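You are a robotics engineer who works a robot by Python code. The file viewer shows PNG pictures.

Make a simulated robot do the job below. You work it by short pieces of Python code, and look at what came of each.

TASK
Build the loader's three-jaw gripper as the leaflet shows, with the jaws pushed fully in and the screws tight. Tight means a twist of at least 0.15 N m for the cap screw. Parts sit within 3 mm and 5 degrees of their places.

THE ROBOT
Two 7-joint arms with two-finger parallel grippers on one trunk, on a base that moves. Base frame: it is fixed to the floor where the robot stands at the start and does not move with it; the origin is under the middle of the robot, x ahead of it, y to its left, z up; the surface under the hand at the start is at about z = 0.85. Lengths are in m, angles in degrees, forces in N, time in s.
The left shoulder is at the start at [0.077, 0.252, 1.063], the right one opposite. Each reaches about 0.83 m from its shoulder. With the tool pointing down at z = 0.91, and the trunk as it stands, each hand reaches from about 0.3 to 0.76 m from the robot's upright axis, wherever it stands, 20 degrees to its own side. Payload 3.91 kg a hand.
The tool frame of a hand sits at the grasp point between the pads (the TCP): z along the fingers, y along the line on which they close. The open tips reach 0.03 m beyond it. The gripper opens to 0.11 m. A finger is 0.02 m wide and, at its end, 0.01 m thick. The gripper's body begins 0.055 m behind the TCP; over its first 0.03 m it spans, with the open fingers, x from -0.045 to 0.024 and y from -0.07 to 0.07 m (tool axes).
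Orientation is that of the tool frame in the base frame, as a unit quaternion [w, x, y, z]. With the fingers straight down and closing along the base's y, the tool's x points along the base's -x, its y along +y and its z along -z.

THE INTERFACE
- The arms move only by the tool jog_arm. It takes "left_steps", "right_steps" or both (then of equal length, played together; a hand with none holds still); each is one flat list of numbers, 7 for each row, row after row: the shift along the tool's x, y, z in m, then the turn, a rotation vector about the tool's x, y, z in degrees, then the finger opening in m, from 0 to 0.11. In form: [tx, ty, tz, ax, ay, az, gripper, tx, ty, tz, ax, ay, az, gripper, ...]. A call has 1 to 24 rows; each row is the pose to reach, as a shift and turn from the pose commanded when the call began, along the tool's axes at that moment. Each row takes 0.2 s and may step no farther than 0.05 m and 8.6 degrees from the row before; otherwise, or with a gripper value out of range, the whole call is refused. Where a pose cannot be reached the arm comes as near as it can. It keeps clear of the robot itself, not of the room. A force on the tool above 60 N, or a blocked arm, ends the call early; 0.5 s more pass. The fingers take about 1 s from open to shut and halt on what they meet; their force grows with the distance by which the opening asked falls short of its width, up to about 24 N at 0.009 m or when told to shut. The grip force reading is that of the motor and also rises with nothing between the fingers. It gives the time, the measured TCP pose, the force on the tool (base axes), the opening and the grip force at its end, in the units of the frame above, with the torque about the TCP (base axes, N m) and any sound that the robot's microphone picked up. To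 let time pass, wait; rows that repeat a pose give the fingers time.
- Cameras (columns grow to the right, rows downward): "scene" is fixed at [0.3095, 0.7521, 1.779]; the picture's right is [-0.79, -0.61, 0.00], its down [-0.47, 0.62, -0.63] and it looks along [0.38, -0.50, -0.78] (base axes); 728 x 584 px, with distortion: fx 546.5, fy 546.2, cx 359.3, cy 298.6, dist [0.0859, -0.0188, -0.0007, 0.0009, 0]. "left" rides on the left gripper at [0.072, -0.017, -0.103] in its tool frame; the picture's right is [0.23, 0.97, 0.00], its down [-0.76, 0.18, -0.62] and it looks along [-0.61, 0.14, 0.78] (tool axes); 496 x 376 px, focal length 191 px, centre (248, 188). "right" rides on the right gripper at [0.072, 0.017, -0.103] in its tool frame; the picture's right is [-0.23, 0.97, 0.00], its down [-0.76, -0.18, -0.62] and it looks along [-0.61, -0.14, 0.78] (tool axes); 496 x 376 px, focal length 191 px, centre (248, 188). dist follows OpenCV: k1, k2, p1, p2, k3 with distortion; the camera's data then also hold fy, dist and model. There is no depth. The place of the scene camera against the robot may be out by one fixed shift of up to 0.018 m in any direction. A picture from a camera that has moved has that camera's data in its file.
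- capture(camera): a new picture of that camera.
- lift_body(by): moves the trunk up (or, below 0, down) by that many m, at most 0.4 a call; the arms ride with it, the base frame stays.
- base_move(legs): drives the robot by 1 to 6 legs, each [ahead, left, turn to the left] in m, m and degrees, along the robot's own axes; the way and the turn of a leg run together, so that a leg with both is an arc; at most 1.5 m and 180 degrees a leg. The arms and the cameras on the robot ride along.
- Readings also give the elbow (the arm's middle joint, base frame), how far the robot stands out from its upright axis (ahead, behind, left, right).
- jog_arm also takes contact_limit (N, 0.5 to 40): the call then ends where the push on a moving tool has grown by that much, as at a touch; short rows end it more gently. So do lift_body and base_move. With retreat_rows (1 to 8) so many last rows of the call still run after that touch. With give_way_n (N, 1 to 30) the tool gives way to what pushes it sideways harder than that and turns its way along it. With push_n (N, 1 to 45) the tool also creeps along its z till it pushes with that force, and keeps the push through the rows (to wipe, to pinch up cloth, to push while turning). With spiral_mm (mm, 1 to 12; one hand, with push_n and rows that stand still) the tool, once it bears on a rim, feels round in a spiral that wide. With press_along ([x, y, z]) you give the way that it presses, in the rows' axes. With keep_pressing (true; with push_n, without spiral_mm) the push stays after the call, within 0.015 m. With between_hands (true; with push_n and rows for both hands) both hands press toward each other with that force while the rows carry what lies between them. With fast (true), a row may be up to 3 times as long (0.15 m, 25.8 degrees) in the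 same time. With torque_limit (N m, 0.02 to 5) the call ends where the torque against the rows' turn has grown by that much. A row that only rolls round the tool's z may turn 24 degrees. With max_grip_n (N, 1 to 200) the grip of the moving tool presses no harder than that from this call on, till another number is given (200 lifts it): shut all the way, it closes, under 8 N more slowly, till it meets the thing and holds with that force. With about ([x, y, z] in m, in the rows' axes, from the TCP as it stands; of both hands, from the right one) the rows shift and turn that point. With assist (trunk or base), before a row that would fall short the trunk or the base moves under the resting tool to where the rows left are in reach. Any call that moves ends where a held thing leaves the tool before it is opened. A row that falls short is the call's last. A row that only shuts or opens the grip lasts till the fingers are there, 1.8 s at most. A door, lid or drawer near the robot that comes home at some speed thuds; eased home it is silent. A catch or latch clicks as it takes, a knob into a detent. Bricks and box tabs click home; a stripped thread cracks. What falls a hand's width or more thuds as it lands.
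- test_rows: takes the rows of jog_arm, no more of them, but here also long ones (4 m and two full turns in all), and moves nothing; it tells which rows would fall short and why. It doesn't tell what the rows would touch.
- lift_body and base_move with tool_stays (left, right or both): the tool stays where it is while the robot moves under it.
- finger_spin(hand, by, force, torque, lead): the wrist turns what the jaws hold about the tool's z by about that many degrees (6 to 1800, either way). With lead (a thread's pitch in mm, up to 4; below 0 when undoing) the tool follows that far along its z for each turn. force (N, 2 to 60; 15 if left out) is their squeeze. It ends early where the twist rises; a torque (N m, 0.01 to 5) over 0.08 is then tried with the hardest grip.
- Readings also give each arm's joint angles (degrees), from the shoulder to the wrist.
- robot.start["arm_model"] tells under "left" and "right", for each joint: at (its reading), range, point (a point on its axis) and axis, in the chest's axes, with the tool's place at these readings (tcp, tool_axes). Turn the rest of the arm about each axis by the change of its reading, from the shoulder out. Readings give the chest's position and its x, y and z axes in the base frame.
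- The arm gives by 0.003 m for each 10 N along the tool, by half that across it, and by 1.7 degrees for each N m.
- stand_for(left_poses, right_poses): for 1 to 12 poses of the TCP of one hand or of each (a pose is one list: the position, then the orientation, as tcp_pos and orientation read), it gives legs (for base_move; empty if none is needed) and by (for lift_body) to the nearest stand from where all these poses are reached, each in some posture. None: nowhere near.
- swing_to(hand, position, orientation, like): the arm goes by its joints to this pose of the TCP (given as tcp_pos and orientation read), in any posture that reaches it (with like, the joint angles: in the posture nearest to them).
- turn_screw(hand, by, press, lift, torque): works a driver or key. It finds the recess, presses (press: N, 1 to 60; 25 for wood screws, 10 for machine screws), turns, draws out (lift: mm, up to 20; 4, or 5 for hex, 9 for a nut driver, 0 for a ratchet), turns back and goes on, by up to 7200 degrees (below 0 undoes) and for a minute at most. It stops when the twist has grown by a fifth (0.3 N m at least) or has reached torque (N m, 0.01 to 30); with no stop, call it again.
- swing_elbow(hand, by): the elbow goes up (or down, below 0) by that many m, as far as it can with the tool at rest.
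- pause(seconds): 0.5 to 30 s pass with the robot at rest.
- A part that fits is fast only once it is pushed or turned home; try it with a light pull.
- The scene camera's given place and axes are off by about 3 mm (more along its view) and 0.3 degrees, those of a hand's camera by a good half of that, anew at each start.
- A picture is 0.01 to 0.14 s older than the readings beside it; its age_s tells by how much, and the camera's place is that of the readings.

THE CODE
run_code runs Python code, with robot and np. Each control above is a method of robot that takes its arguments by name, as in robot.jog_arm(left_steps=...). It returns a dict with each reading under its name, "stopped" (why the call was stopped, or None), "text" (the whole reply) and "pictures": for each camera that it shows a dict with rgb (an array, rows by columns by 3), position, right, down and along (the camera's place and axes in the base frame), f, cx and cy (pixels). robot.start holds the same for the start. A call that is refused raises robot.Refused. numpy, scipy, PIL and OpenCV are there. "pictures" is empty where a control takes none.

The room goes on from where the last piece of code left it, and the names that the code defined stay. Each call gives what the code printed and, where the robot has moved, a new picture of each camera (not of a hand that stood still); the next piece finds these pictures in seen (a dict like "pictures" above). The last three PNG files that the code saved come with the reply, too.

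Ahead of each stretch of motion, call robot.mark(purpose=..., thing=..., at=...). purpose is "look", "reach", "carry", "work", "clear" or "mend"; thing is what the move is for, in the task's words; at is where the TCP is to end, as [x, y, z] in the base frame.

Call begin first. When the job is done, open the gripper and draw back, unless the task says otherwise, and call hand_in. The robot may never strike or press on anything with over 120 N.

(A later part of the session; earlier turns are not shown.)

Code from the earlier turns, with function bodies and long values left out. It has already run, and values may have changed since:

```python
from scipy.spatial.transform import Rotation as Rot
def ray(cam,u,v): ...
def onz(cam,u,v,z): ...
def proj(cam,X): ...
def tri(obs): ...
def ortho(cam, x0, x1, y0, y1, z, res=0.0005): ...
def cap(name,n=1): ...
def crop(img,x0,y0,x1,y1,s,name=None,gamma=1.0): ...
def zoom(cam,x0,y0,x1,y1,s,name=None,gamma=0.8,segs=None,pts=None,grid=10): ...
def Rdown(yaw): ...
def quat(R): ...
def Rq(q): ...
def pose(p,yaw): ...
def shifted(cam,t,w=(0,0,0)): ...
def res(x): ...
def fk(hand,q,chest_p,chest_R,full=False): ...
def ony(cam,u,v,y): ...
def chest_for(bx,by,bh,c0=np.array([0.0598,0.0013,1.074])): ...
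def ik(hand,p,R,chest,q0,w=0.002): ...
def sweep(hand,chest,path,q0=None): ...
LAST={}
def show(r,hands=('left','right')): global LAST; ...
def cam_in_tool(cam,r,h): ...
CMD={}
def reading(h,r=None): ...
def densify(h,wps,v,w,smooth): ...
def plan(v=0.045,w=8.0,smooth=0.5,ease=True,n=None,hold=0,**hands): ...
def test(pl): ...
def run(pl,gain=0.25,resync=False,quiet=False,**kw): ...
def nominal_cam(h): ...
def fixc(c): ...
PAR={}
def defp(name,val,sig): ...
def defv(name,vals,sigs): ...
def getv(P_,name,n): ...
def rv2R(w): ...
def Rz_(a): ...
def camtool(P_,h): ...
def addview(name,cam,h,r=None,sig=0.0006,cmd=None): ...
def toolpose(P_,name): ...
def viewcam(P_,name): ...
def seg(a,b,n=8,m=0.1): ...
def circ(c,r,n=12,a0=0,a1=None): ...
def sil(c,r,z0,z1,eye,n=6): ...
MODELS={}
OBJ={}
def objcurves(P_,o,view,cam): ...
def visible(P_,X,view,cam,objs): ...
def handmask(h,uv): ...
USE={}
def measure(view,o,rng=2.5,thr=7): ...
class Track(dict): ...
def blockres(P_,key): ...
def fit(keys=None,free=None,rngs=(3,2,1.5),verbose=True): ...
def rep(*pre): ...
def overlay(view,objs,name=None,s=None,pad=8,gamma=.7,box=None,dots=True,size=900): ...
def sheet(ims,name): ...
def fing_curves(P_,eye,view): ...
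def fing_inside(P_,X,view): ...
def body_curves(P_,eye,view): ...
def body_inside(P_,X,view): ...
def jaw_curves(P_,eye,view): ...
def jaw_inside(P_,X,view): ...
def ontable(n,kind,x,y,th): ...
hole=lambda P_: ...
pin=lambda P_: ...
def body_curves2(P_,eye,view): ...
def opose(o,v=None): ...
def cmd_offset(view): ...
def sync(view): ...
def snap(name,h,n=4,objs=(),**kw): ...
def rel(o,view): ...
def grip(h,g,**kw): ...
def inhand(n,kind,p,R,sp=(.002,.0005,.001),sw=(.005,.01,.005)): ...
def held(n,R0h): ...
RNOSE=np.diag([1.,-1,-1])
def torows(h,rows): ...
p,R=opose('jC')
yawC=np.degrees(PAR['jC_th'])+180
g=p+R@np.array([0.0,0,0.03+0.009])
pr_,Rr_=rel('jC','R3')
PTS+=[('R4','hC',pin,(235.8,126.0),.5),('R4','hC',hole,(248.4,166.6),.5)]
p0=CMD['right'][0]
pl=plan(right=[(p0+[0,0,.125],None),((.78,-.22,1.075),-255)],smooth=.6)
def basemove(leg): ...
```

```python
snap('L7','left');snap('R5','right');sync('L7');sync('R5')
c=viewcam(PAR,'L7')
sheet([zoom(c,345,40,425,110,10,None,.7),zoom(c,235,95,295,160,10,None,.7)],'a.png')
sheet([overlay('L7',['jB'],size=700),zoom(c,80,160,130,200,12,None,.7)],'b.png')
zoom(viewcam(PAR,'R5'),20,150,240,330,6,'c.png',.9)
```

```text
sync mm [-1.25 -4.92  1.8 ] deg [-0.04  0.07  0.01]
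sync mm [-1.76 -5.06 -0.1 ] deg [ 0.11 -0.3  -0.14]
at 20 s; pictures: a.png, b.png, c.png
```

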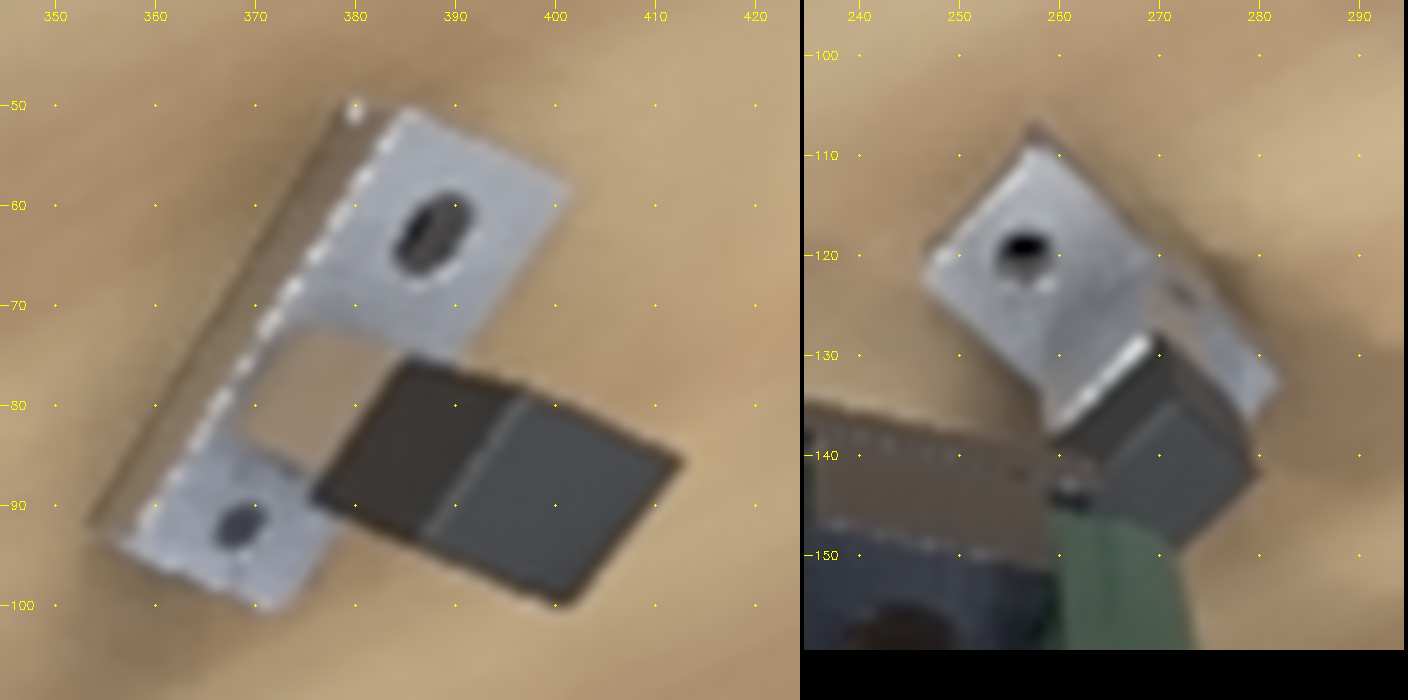

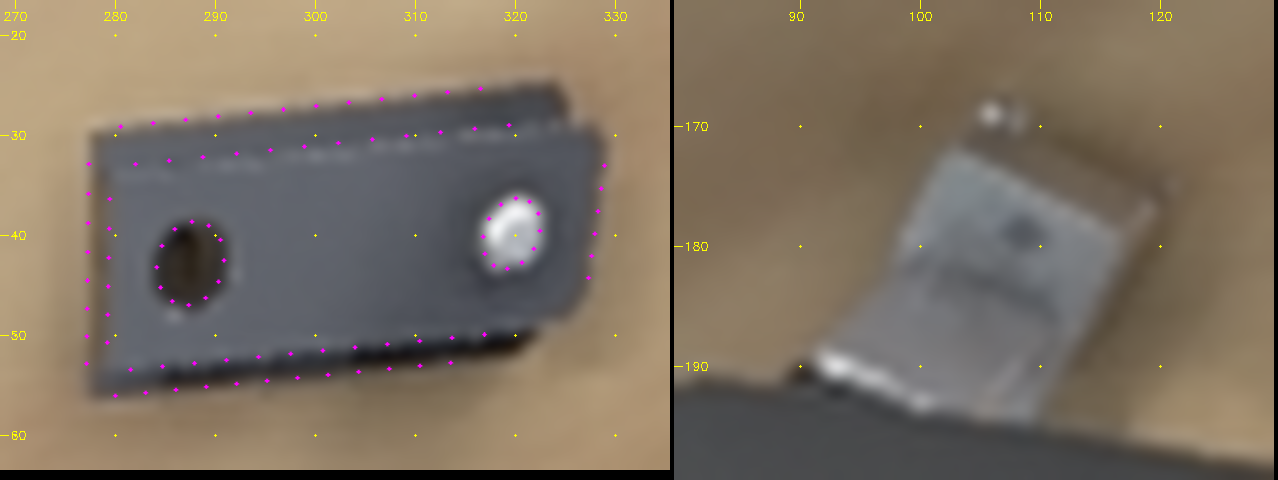

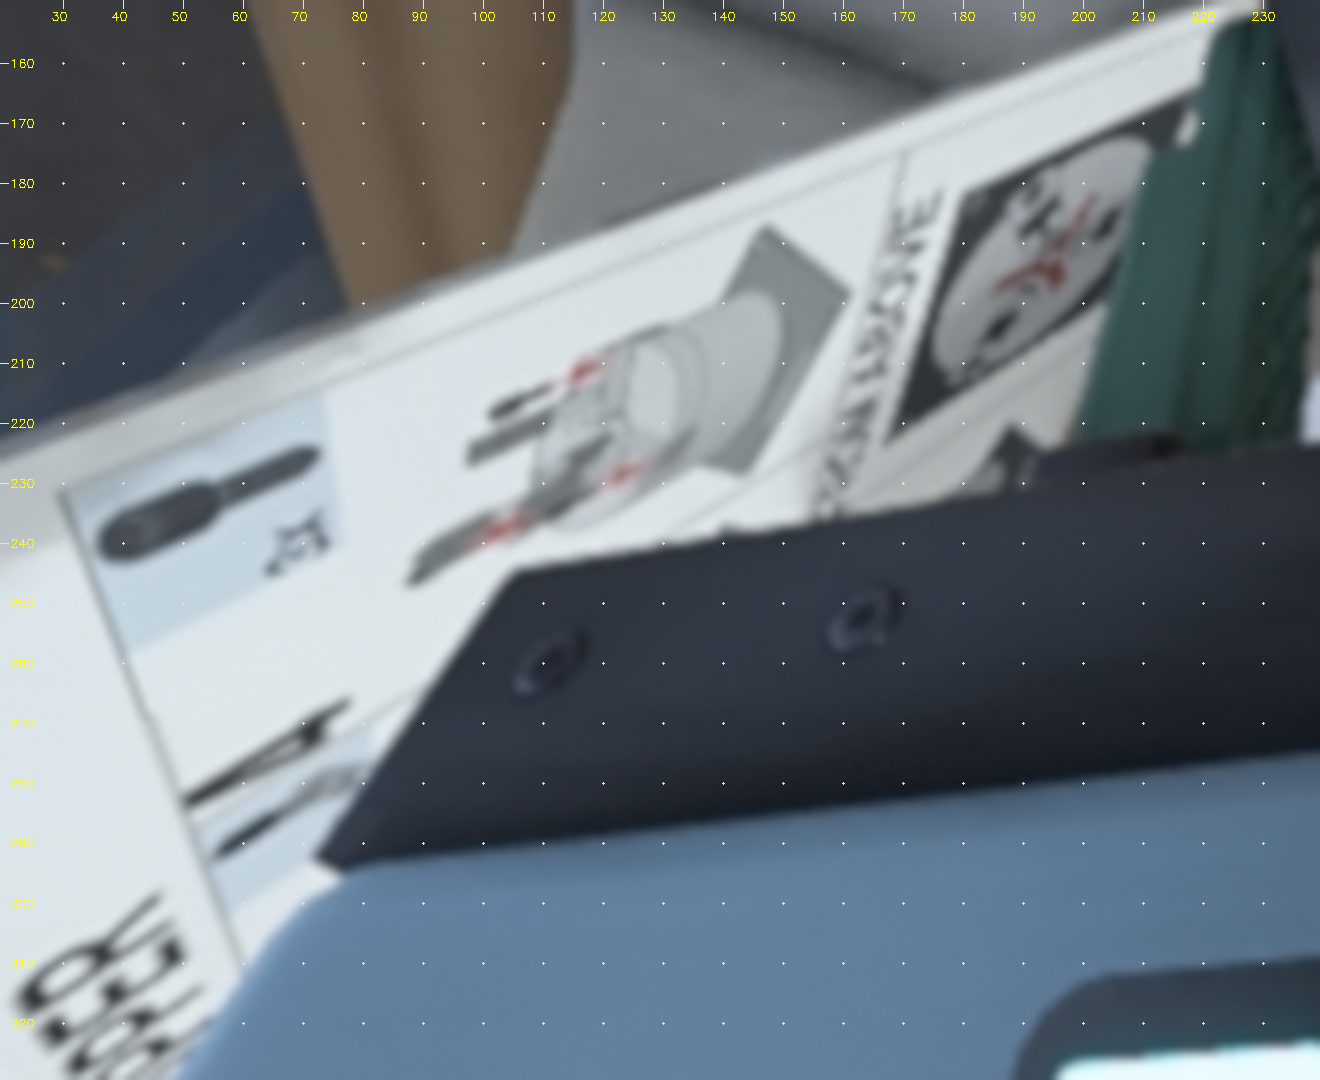

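```python
for n,v,s_ in [('tail',.011,.003),('nose',.044,.003),('W',.024,.003),('H',.011,.003),('hr',.0038,.001),('px',.033,.002),('pr',.0027,.001),('x0',.0125,.003),('x1',.029,.003),('w',.022,.003),('z0',.042,.008),('z1',.07,.008),('sx0',.014,.001),('sx1',.027,.001),('sw',.019,.001)]: defp('k_'+n,v,s_)
def boxedges(o,pre,x0,x1,w,z0,z1,n=7,vert=True,bot=True):
    C=[(x0,-w),(x1,-w),(x1,w),(x0,w)]
    for i in range(4):
        a,b=C[i],C[(i+1)%4];m=n if abs(a[0]-b[0])<.04 else 2*n
        o[f'{pre}top{i}']=seg([*a,z1],[*b,z1],m,.12)
        if bot: o[f'{pre}bot{i}']=seg([*a,z0],[*b,z0],m,.12)
        if vert: o[f'{pre}ver{i}']=seg([*a,z0],[*a,z1],n,.12)
def inbox(X,x0,x1,w,z0,z1,e=.0002): return (X[:,0]>x0+e)&(X[:,0]<x1-e)&(np.abs(X[:,1])<w-e)&(X[:,2]>z0+e)&(X[:,2]<z1-e)
def part_curves(P_,eye,view):
    o={};boxedges(o,'b',-P_['k_tail'],P_['k_nose'],P_['k_W']/2,0,P_['k_H'],6,False)
    boxedges(o,'p',P_['k_x0'],P_['k_x1'],P_['k_w']/2,P_['k_z0'],P_['k_z1'],6)
    o['holeO']=circ([0,0,P_['k_H']],P_['k_hr'],12);o['pinO']=circ([P_['k_px'],0,P_['k_H']],P_['k_pr'],10);return o
def part_inside(P_,X,view):
    return inbox(X,-P_['k_tail'],P_['k_nose'],P_['k_W']/2,0,P_['k_H'])|inbox(X,P_['k_x0'],P_['k_x1'],P_['k_w']/2,P_['k_z0'],P_['k_z1'])|inbox(X,P_['k_sx0'],P_['k_sx1'],P_['k_sw']/2,0,P_['k_z0']+.001)
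MODELS['part']=(part_curves,part_inside)
kh=lambda P_:[0,0,P_['k_H']];kp=lambda P_:[P_['k_px'],0,P_['k_H']]
c=viewcam(PAR,'L7');Sc=viewcam(PAR,'S0')
def init_part(n,hp,pp):
    d=pp-hp;print(n,hp,pp,np.linalg.norm(d));ontable(n,'part',hp[0],hp[1],np.degrees(np.arctan2(d[1],d[0])))
init_part('f2',onz(c,387.7,62.8,.861),onz(c,368.5,92,.861))
init_part('f1',onz(c,256.3,120.2,.861),onz(Sc,383.5,399,.861))
init_part('f3',onz(viewcam(PAR,'R0'),352.5,105,.861),onz(c,108.3,178.8,.861))
print(tri([(c,412.9,85.7),(Sc,336.0,432.6)]),tri([(c,401.3,100.6),(Sc,322.8,432.5)]),tri([(c,412.9,85.7),(Sc,322.4,441.3)]),tri([(c,412.9,85.7),(viewcam(PAR,'L1'),429.3,87.2)]),tri([(c,401.3,100.6),(viewcam(PAR,'L1'),429.3,97.2)]))
sheet([overlay(v,[o],size=450) for v,o in [('L7','f2'),('L1','f2'),('S0','f2'),('L1','f1')]],'a.png')
```

```text
f2 [0.5856 0.4923 0.861 ] [0.6048 0.4649 0.861 ] 0.03344121555466169
f1 [0.5473 0.3278 0.861 ] [0.5782 0.3362 0.861 ] 0.032010717381614213
f3 [0.4834 0.034  0.861 ] [0.4754 0.0621 0.861 ] 0.029264052908157027
(array([0.5812, 0.4712, 0.9415]), [array([-0.03, -0.46]), array([-0.09, -0.24])]) (array([0.609 , 0.4744, 0.9106]), [array([-0.01, -0.31]), array([-0.06, -0.2 ])]) (array([0.5996, 0.4868, 0.9108]), [array([-0.05, -0.78]), array([-0.19, -0.43])]) (array([0.5866, 0.4736, 0.9233]), [array([-8.95, -1.02]), array([3.23, 3.04])]) (array([0.5948, 0.4645, 0.9342]), [array([1.04, 0.24]), array([-0.35, -0.42])])
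at 20 s; pictures: a.png
```

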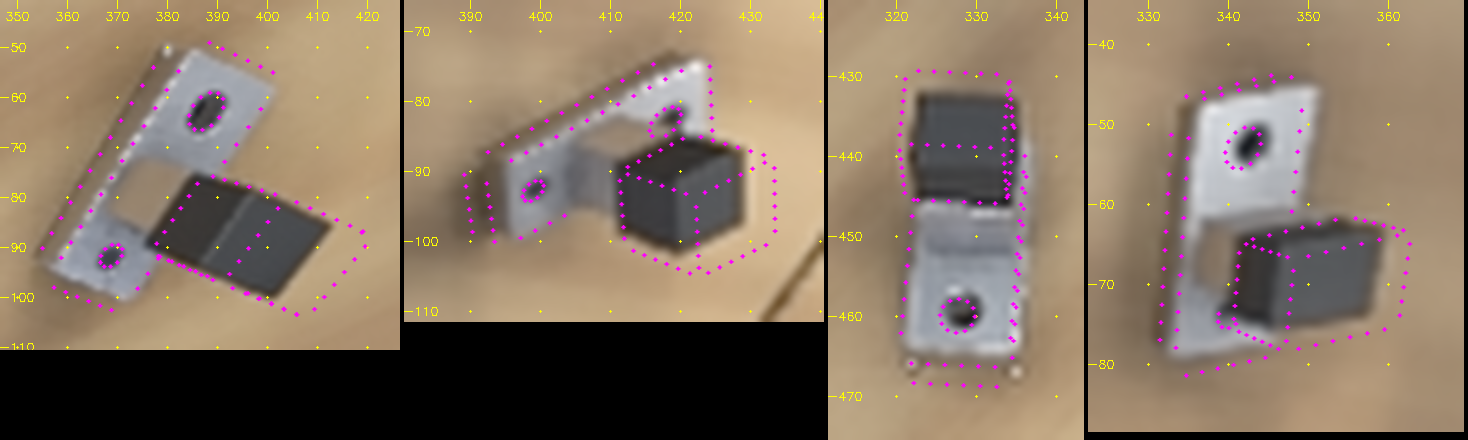

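```python
PAR['k_z1']=.061;PAR['k_tail']=.009;PAR['k_nose']=.042;PAR['k_W']=.022;PAR['k_w']=.02;PAR['k_x1']=.028;PAR['k_H']=.01
for k in [('L7','f2'),('L1','f2'),('S0','f2'),('L1','f1'),('S0','f1'),('L7','f1'),('L0','f1'),('S0','f3'),('L0','f3'),('R0','f3'),('L7','jB')]: USE[k]=dict()
USE[('L7','f1')]=dict(occ=['hA']);USE[('L7','jB')]=dict(skip=['hole'])
PTS+=[('L7','f2',kh,(387.7,62.8),.5),('L7','f2',kp,(368.5,92),.5),('L7','f1',kh,(256.3,120.2),.5),('L0','f3',kp,(199.9,139.2),.7),('R0','f3',kh,(352.5,105),.7),('S0','f3',kp,(501.6,333.5),.7)]
fit(rngs=(3,2,1.5),verbose=False);rep('k_','f1','f2','f3','jB','zt','b_','left','right','L7')
sheet([overlay(v,[o],size=450) for v,o in [('L7','f2'),('L1','f2'),('S0','f2'),('L1','f1')]],'a.png')
sheet([overlay(v,[o],size=450) for v,o in [('S0','f1'),('S0','f3'),('L0','f3'),('R0','f3')]],'b.png')
```

```text
k_tail=8.95(0.14) k_nose=40.43(0.17) k_W=24.90(0.12) k_H=12.86(0.20) k_hr=3.78(0.09) k_px=33.04(0.21) k_pr=2.74(0.13) k_x0=12.55(0.14) k_x1=28.38(0.14) k_w=21.39(0.14) k_z0=39.08(0.29) k_z1=60.50(0.23) k_sx0=14.00(0.00) k_sx1=27.00(0.00) k_sw=19.00(0.00)
f1_x=546.29(0.40) f1_y=328.66(0.37) f1_th=10.96(0.30)
f2_x=584.32(0.45) f2_y=491.29(0.47) f2_th=-55.38(0.23)
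f3_x=481.71(0.37) f3_y=33.75(0.37) f3_th=102.66(0.47)
jB_x=496.25(0.41) jB_y=405.52(0.42) jB_th=57.81(0.20)
zt=850.21(0.39)
b_x=614.29(0.32) b_y=-5.30(0.28) b_th=174.70(0.07) b_H=89.25(0.27) b_R=64.30(0.07) b_sw=17.32(0.10) b_r0=16.05(0.14) b_d=14.39(0.42) b_ph=74.46(0.15) b_pt=5.47(0.50) b_pinH=37.01(0.36) b_pinR=4.99(0.13) b_SW=25.00(0.00) b_hf=6.00(0.00) b_zb=25.36(0.38)
left_t0=-2.27(0.22) left_t1=3.05(0.15) left_t2=3.17(0.37) left_w0=-0.14(0.05) left_w1=0.09(0.07) left_w2=0.01(0.05) left_f=-0.36(1.40)
right_t0=1.36(0.25) right_t1=-0.65(0.18) right_t2=2.38(0.39) right_w0=-0.06(0.06) right_w1=0.14(0.08) right_w2=-0.08(0.06) right_f=-1.51(1.67)
L7_t0=0.06(0.37) L7_t1=-0.04(0.38) L7_t2=-0.41(0.35) L7_w0=-0.00(0.06) L7_w1=0.03(0.06) L7_w2=-0.00(0.05)
at 20 s; pictures: a.png, b.png
```

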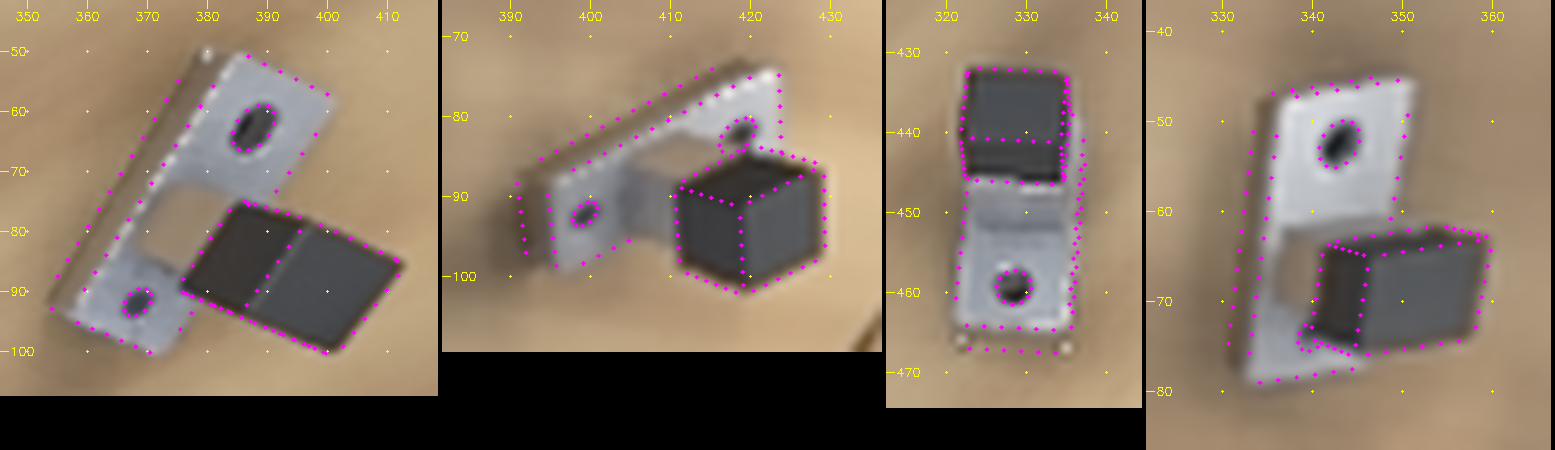

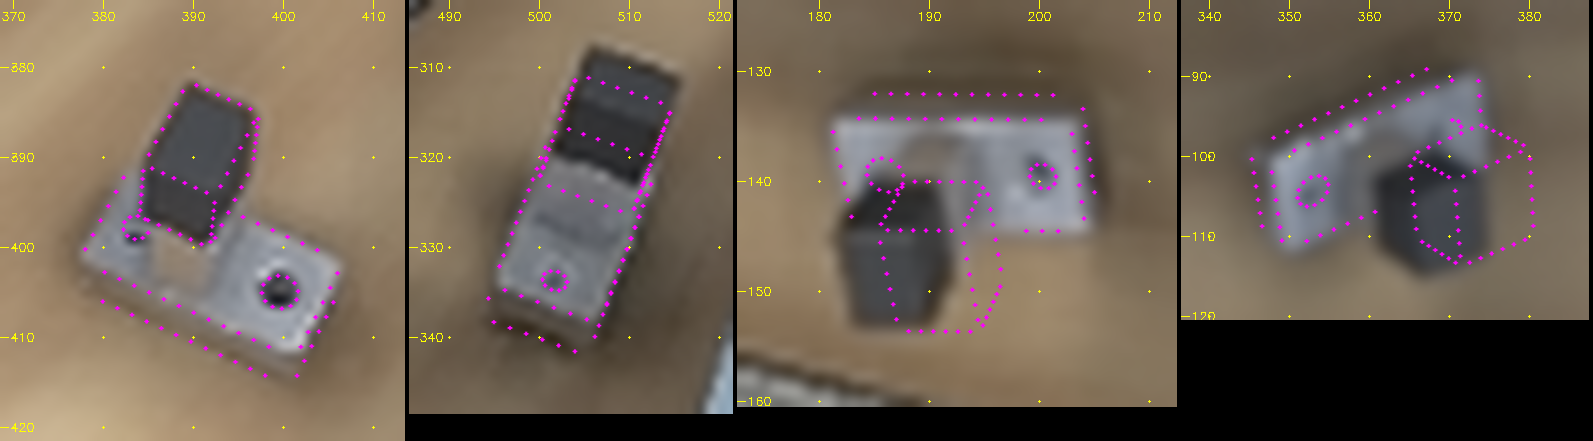

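```python
PTS[:]=[p for p in PTS if p[1]!='f3']
ontable('f3','part',.4745,.066,-77.3)
PTS+=[('L0','f3',kh,(199.9,139.2),.7),('R0','f3',kp,(352.5,105),.7),('S0','f3',kh,(501.6,333.5),.7)]
fit(rngs=(2,1.5),verbose=False);rep('k_','f3','b_','zt')
sheet([overlay(v,[o],size=450) for v,o in [('S0','f3'),('L0','f3'),('R0','f3')]],'b.png')
def slotpose(i,rn,dz=0.0):
    # pose of a jaw in slot i whose nose is at radius rn
    bp,bR=opose('body');Q=bR@Rz_(i*2*np.pi/3)
    return bp+Q@np.array([rn+PAR['j_nose'],0,PAR['b_H']-PAR['b_d']+dz]),Q@Rz_(np.pi)
def tool_for(n,R0h,p,R):
    hp,hR=held(n,R0h);tR=R@hR.T;return p-tR@hp,tR
tp,tR=tool_for('hC',RNOSE,*slotpose(0,PAR['b_R']+.008,.0005));print(tp,tR)
sync('R5')
pl=plan(right=[((.53,-.07,1.04),-200),(tp+[-.004,0,.025],tR),(tp,tR)],smooth=.6)
test(pl)
robot.mark(purpose='carry',thing='jaw to the front slot',at=list(map(float,tp)))
r=run(pl)
snap('R6','right')
overlay('R6',['hC','body'],'a.png',box=[130,0,360,200],s=6)
```

```text
k_tail=8.92(0.14) k_nose=40.47(0.17) k_W=24.90(0.12) k_H=12.89(0.20) k_hr=3.77(0.09) k_px=33.09(0.21) k_pr=2.72(0.14) k_x0=12.62(0.14) k_x1=28.38(0.14) k_w=21.28(0.13) k_z0=39.05(0.27) k_z1=60.60(0.22) k_sx0=14.00(0.00) k_sx1=27.00(0.00) k_sw=19.00(0.00)
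f3_x=474.82(0.36) f3_y=65.01(0.34) f3_th=-77.69(0.44)
b_x=614.30(0.32) b_y=-5.24(0.28) b_th=174.70(0.07) b_H=89.29(0.26) b_R=64.29(0.07) b_sw=17.32(0.10) b_r0=16.05(0.14) b_d=14.38(0.42) b_ph=74.47(0.14) b_pt=5.50(0.49) b_pinH=37.00(0.36) b_pinR=4.99(0.13) b_SW=25.00(0.00) b_hf=6.00(0.00) b_zb=25.42(0.37)
zt=850.18(0.39)
[0.4986 0.0054 0.9635] [[ 0.9955 -0.0947  0.0003]
 [-0.0947 -0.9955 -0.0003]
 [ 0.0004  0.0003 -1.    ]]
sync mm [0. 0. 0.] deg [0. 0. 0.]
every row is in reach
right rows 10 read-cmd mm [-1.7  0.8 -1.3] deg [0.03 0.25 0.16]
t 22.7 stopped None base [0.1168, 0.0049, 0.1]
right [0.4969, 0.0062, 0.9622] yaw 174.73 z [-0.004   0.0002 -1.    ] F [-0.4, -0.3, -2.0] T [-0.02, 0.04, 0.01] gap 0.0172 24.1 q [146.0, 13.8, -97.4, 112.5, -68.7, 80.2, 100.7]
["right joints allow a turn about the tool's z of: [80.0, -270.0]"]
at 23 s; pictures: scene, right, b.png, a.png
```

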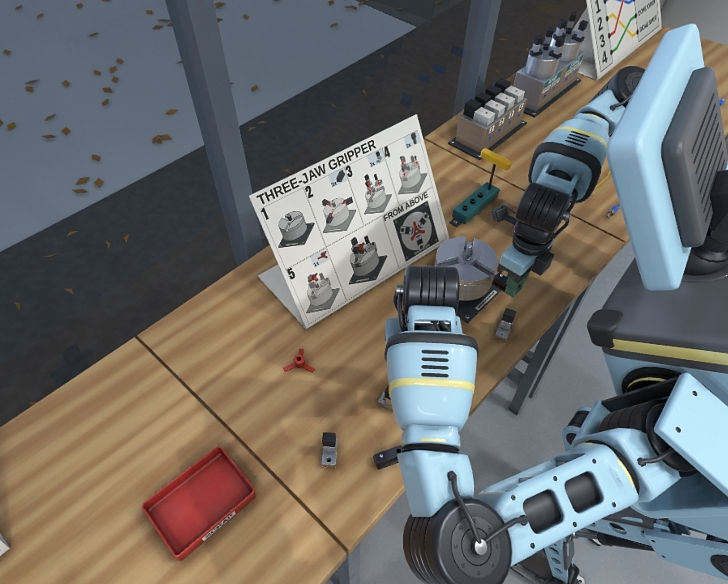

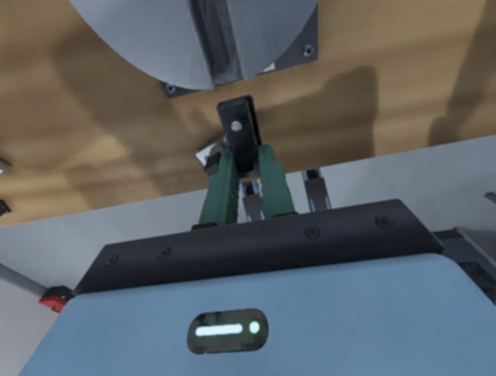

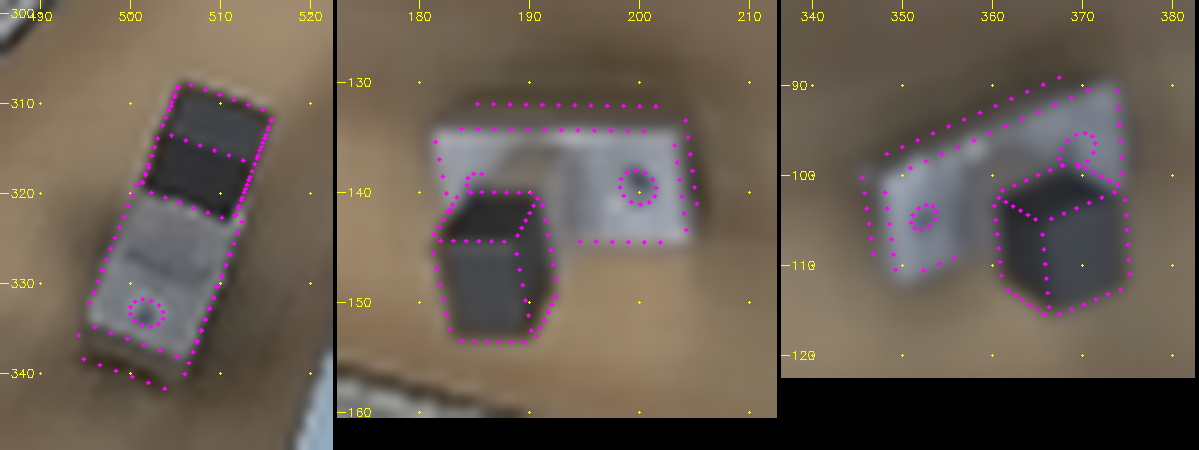

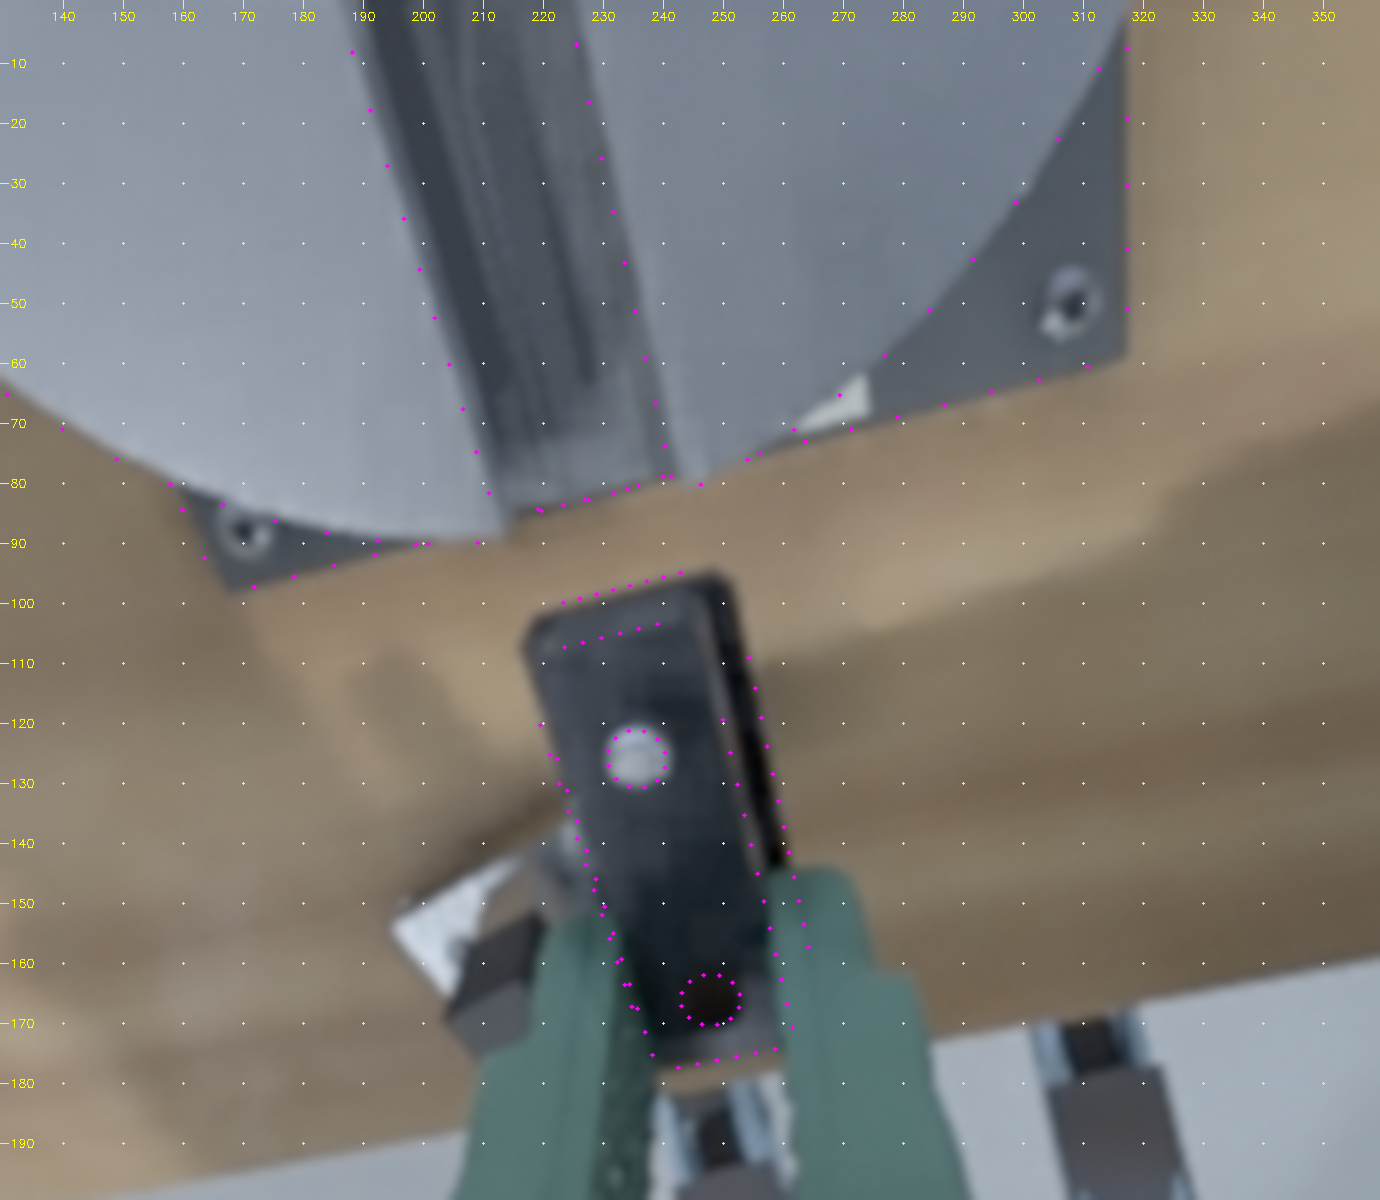

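```python
PAR['b_sw']=.0185
USE[('R6','body')]=dict(occ=['hC'],skip=['pin','foot','sil']);USE[('R6','hC')]=dict(skip=['hole'])
fit(rngs=(2.5,1.5),verbose=False);rep('b_','zt','right','R6','hC','j_')
def jaw_vs_slot(n,view,i):
    p,R=opose(n,view);q,Q=slotpose(i,0)
    nose=Q.T@(p+R@np.array([PAR['j_nose'],0,0])-(q+Q@np.array([PAR['j_nose'],0,0])))
    print('nose: radius %.1f side %.2f up %.2f mm; turn deg'%(-nose[0]*1000,nose[1]*1000,nose[2]*1000),np.round(np.degrees(Rot.from_matrix(Q.T@R).as_rotvec()),2))
jaw_vs_slot('hC','R6',0)
overlay('R6',['hC','body'],'a.png',box=[180,30,280,130],s=11)
sheet([overlay('L0',['body'],box=[145,165,180,205],s=16,gamma=1),overlay('S0',['body'],box=[428,250,455,280],s=16,gamma=1),overlay('S0',['body'],box=[475,260,502,290],s=16,gamma=1)],'b.png')
```

```text
b_x=614.25(0.28) b_y=-5.32(0.26) b_th=174.67(0.07) b_H=89.12(0.25) b_R=64.27(0.07) b_sw=17.56(0.08) b_r0=16.06(0.14) b_d=14.50(0.40) b_ph=74.62(0.13) b_pt=5.15(0.47) b_pinH=37.03(0.36) b_pinR=4.99(0.13) b_SW=25.00(0.00) b_hf=6.00(0.00) b_zb=25.10(0.36)
zt=850.18(0.36)
right_t0=1.09(0.23) right_t1=-0.67(0.17) right_t2=2.01(0.37) right_w0=-0.05(0.06) right_w1=0.26(0.07) right_w2=-0.10(0.06) right_f=-2.00(1.60)
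R6_t0=-0.17(0.33) R6_t1=0.23(0.29) R6_t2=0.69(0.39) R6_w0=-0.01(0.06) R6_w1=-0.08(0.06) R6_w2=0.03(0.06)
hC_p0=-0.21(0.23) hC_p1=-0.23(0.13) hC_p2=38.05(0.26) hC_w0=0.09(0.22) hC_w1=-0.51(0.30) hC_w2=-0.15(0.21)
j_tail=8.92(0.12) j_nose=43.65(0.15) j_w=18.08(0.09) j_W=24.78(0.12) j_H=18.84(0.18) j_hf=5.97(0.63) j_hr=3.66(0.08) j_px=33.01(0.13) j_pr=2.99(0.03) j_ph=5.62(0.15) j_tl=8.00(0.00) j_ti=1.00(1.00)
nose: radius 74.2 side 0.82 up -0.25 mm; turn deg [0.05 0.62 0.32]
at 23 s; pictures: a.png, b.png
```

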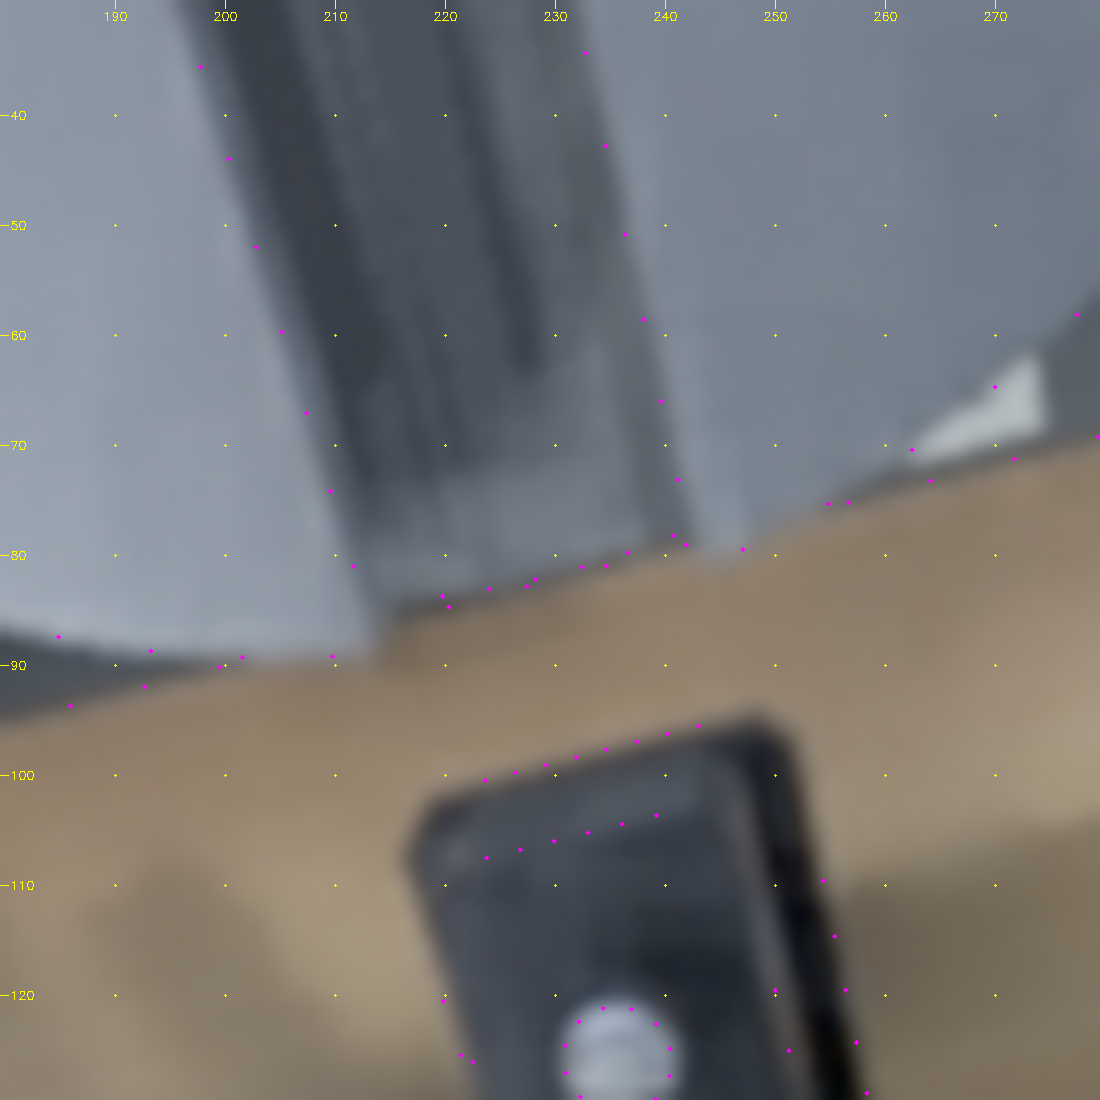

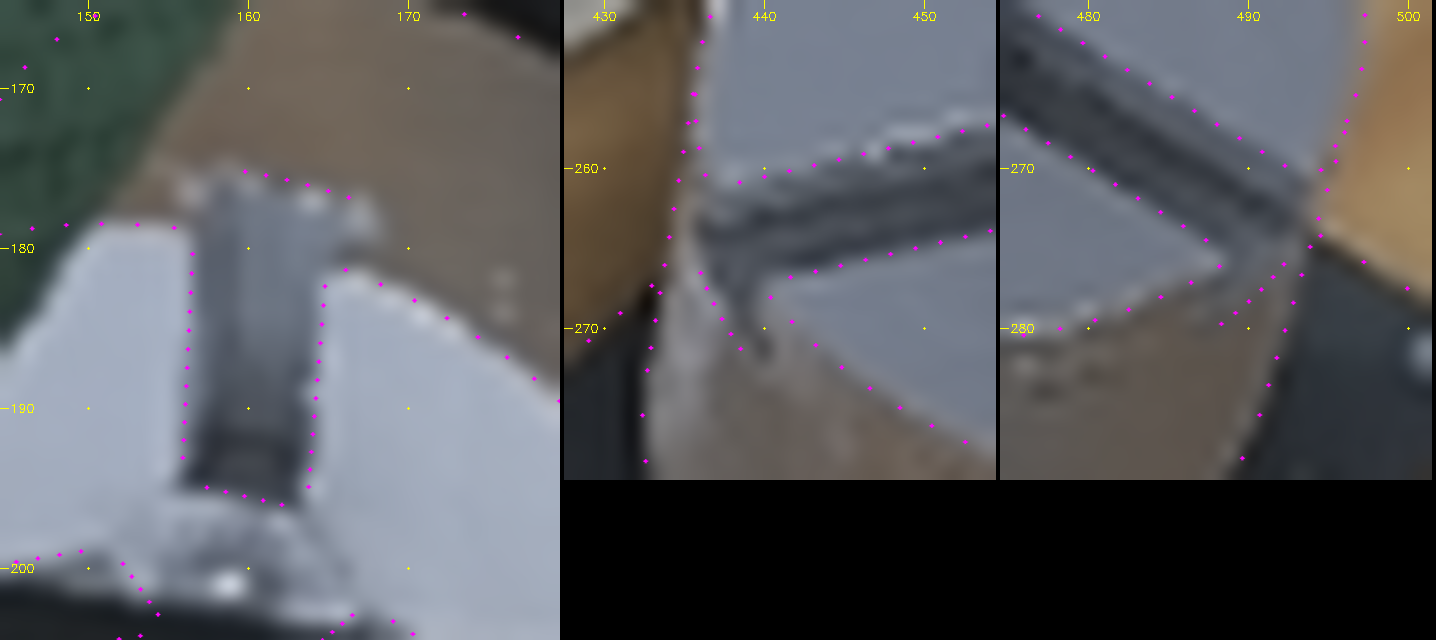

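```python
sync('R6')
def slide_rows(n,R0h,i,radii,dz=.0004,g=0.0):
    return [(*tool_for(n,R0h,*slotpose(i,rn,dz)),g) for rn in radii]
rows=slide_rows('hC',RNOSE,0,[.071,.068,.065,.062,.058,.053,.048,.043,.038,.035,.033])
robot.mark(purpose='carry',thing='jaw into the front slot',at=list(map(float,rows[-1][0])))
r=run({'right':rows},contact_limit=8,gain=0)
snap('R7','right')
overlay('R7',['hC','body'],'a.png',box=[130,0,360,200],s=6)
```

```text
sync mm [-0.97  0.38 -0.1 ] deg [-0.01  0.07  0.24]
right rows 11 read-cmd mm [ 1.4 -0.2 -0.6] deg [-0.11  0.17 -0.25]
t 25.3 stopped None base [0.1169, 0.0049, 0.1]
right [0.5392, 0.0014, 0.9627] yaw 174.27 z [ 0.0058 -0.0043 -1.    ] F [0.5, 3.1, -1.8] T [0.07, 0.02, 0.09] gap 0.0172 23.7 q [144.5, 14.4, -98.4, 105.9, -70.0, 82.0, 94.2]
["right joints allow a turn about the tool's z of: [90.0, -270.0]"]
at 25 s; pictures: scene, right, a.png
```

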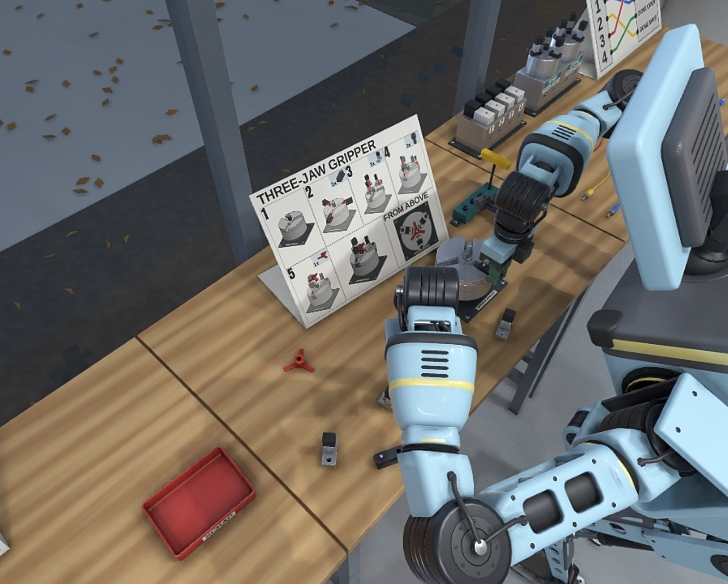

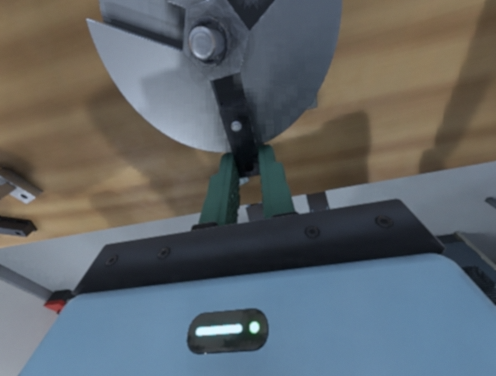

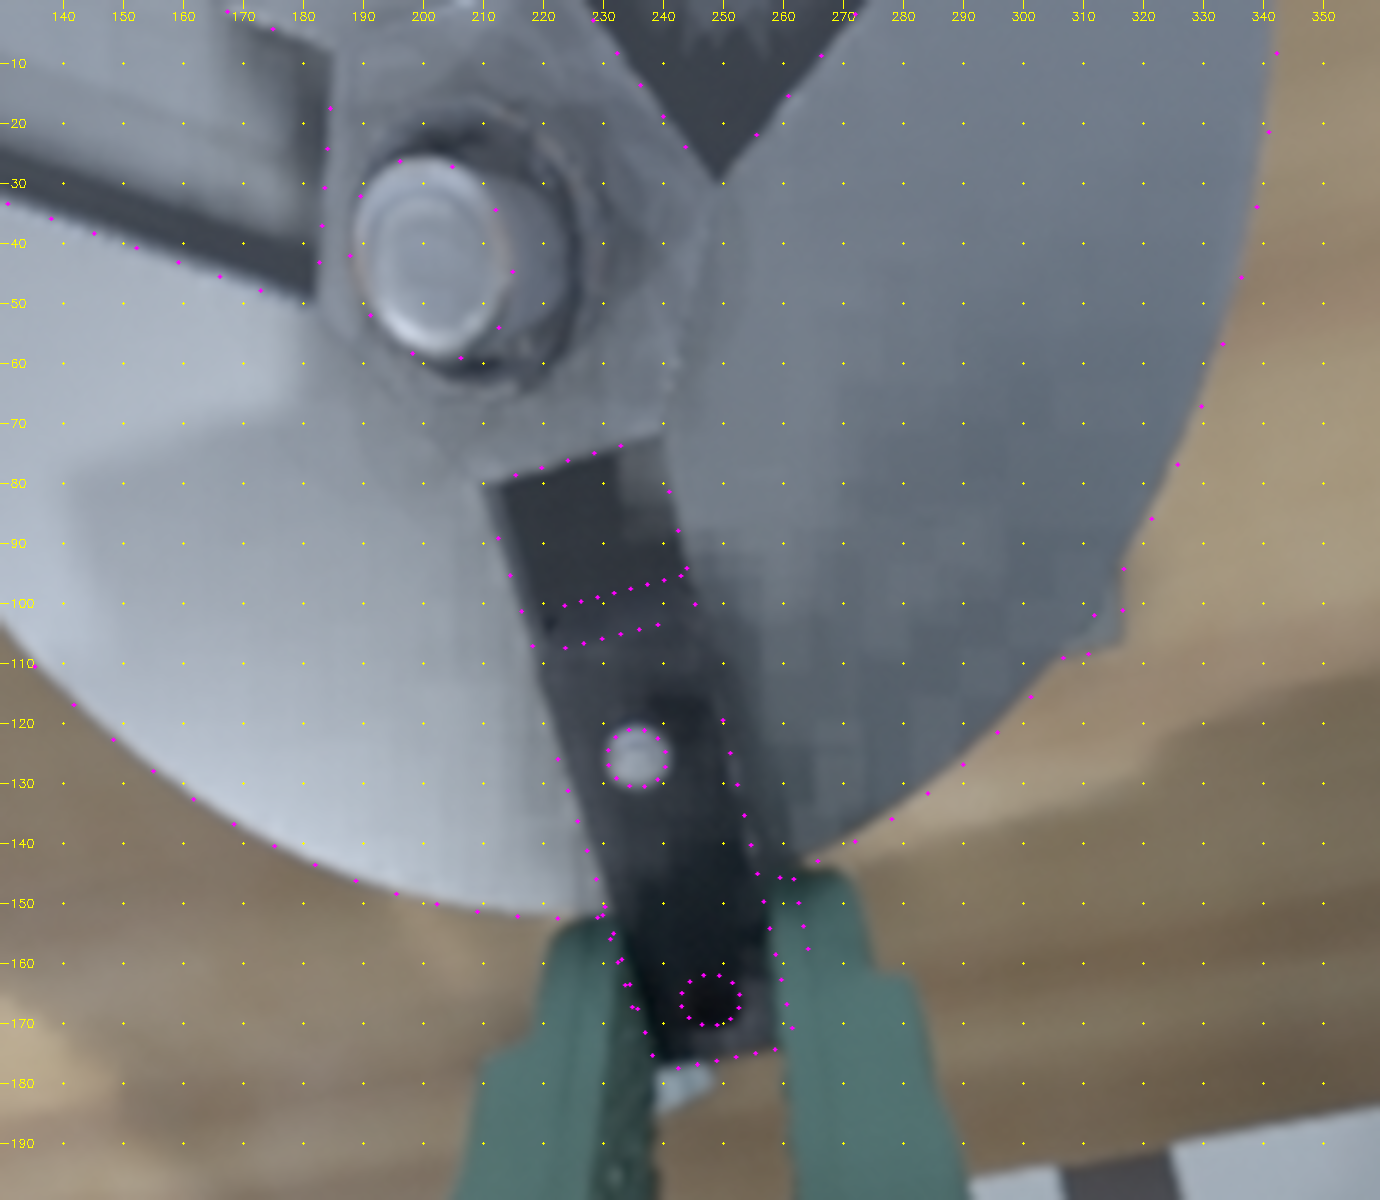

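```python
USE[('R7','body')]=dict(occ=['hC'],skip=['foot','sil','floor']);USE[('R7','hC')]=dict(only=['pin','tailtop','top'],occ=['body'])
fit(rngs=(2,1.5),verbose=False);rep('b_','right','R7','hC');jaw_vs_slot('hC','R7',0)
def push_home(h,i,view):
    bp,bR=opose('body');u=(bR@Rz_(i*2*np.pi/3))[:,0]
    p,R,_=CMD[h]; rad=(toolpose(PAR,view)[0]-bp)@u
    back=p+u*.024
    robot.mark(purpose='work',thing='push the jaw fully in',at=list(map(float,p+u*(PAR['b_r0']+.0526+.01-rad))))
    r=run({h:[(p,R,.027),(p+u*.012,R,.027),(back,R,.026),(back,R,.002)]},gain=0)
    tgt=PAR['b_r0']+.0526+.01-.003-rad
    ds=np.linspace(.024,tgt,8)[1:]
    r=run({h:[(p+u*d,R,.002) for d in ds]},gain=0,contact_limit=7)
    print('tool radius',(reading(h)[0]-bp)@u)
push_home('right',0,'R7')
snap('R8','right')
def inslot(n,i):
    defp(n+'_r',.016,.02);defp(n+'_s',0,.0003)
    def pf(P_,v,n=n,i=i):
        bp,bR=OBJ['body'][1](P_,v);Q=bR@Rz_(i*2*np.pi/3)
        return bp+Q@np.array([P_[n+'_r']+P_['j_nose'],P_[n+'_s'],P_['b_H']-P_['b_d']]),Q@Rz_(np.pi)
    OBJ[n]=('jaw',pf)
inslot('J0',0)
overlay('R8',['J0','body'],'a.png',box=[130,0,360,200],s=6,gamma=.5)
```

```text
b_x=614.30(0.25) b_y=-5.30(0.24) b_th=174.63(0.06) b_H=89.04(0.25) b_R=64.27(0.07) b_sw=17.62(0.07) b_r0=16.28(0.06) b_d=14.52(0.40) b_ph=74.74(0.13) b_pt=4.95(0.47) b_pinH=36.97(0.32) b_pinR=4.87(0.06) b_SW=25.00(0.00) b_hf=6.00(0.00) b_zb=24.99(0.36)
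right_t0=1.01(0.21) right_t1=-0.70(0.15) right_t2=1.79(0.36) right_w0=-0.07(0.05) right_w1=0.32(0.06) right_w2=-0.10(0.05) right_f=-1.55(1.52)
R7_t0=-0.12(0.28) R7_t1=-0.01(0.25) R7_t2=0.63(0.30) R7_w0=-0.02(0.06) R7_w1=-0.04(0.06) R7_w2=0.03(0.06)
hC_p0=-0.29(0.22) hC_p1=-0.23(0.12) hC_p2=38.07(0.25) hC_w0=0.08(0.21) hC_w1=-0.62(0.29) hC_w2=-0.13(0.19)
nose: radius 31.4 side -0.31 up 1.45 mm; turn deg [-0.04  0.2  -0.18]
right rows 4 read-cmd mm [ 0.1  0.6 -0.7] deg [-0.12  0.05 -0.25]
t 27.0 stopped None base [0.1168, 0.0049, 0.1]
right [0.514, 0.0045, 0.9626] yaw 174.27 z [ 0.0078 -0.0044 -1.    ] F [0.0, 0.5, -1.0] T [-0.02, -0.01, 0.03] gap 0.0 16.7 q [146.2, 14.2, -98.6, 110.2, -69.2, 80.2, 98.2]
["right joints allow a turn about the tool's z of: [90.0, -270.0]"]
right rows 7 read-cmd mm [-1.3  0.1  1.4] deg [ 0.01  0.27 -0.14]
t 28.8 stopped None base [0.1167, 0.0049, 0.1]
right [0.5357, 0.0018, 0.9647] yaw 174.38 z [ 0.0039 -0.0022 -1.    ] F [-7.7, 1.2, 0.4] T [0.04, 0.15, 0.02] gap 0.0 16.8 q [145.2, 14.3, -98.9, 106.2, -69.3, 81.5, 94.1]
["right joints allow a turn about the tool's z of: [90.0, -270.0]"]
tool radius 0.07891460337271916
at 29 s; pictures: scene, right, a.png
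```

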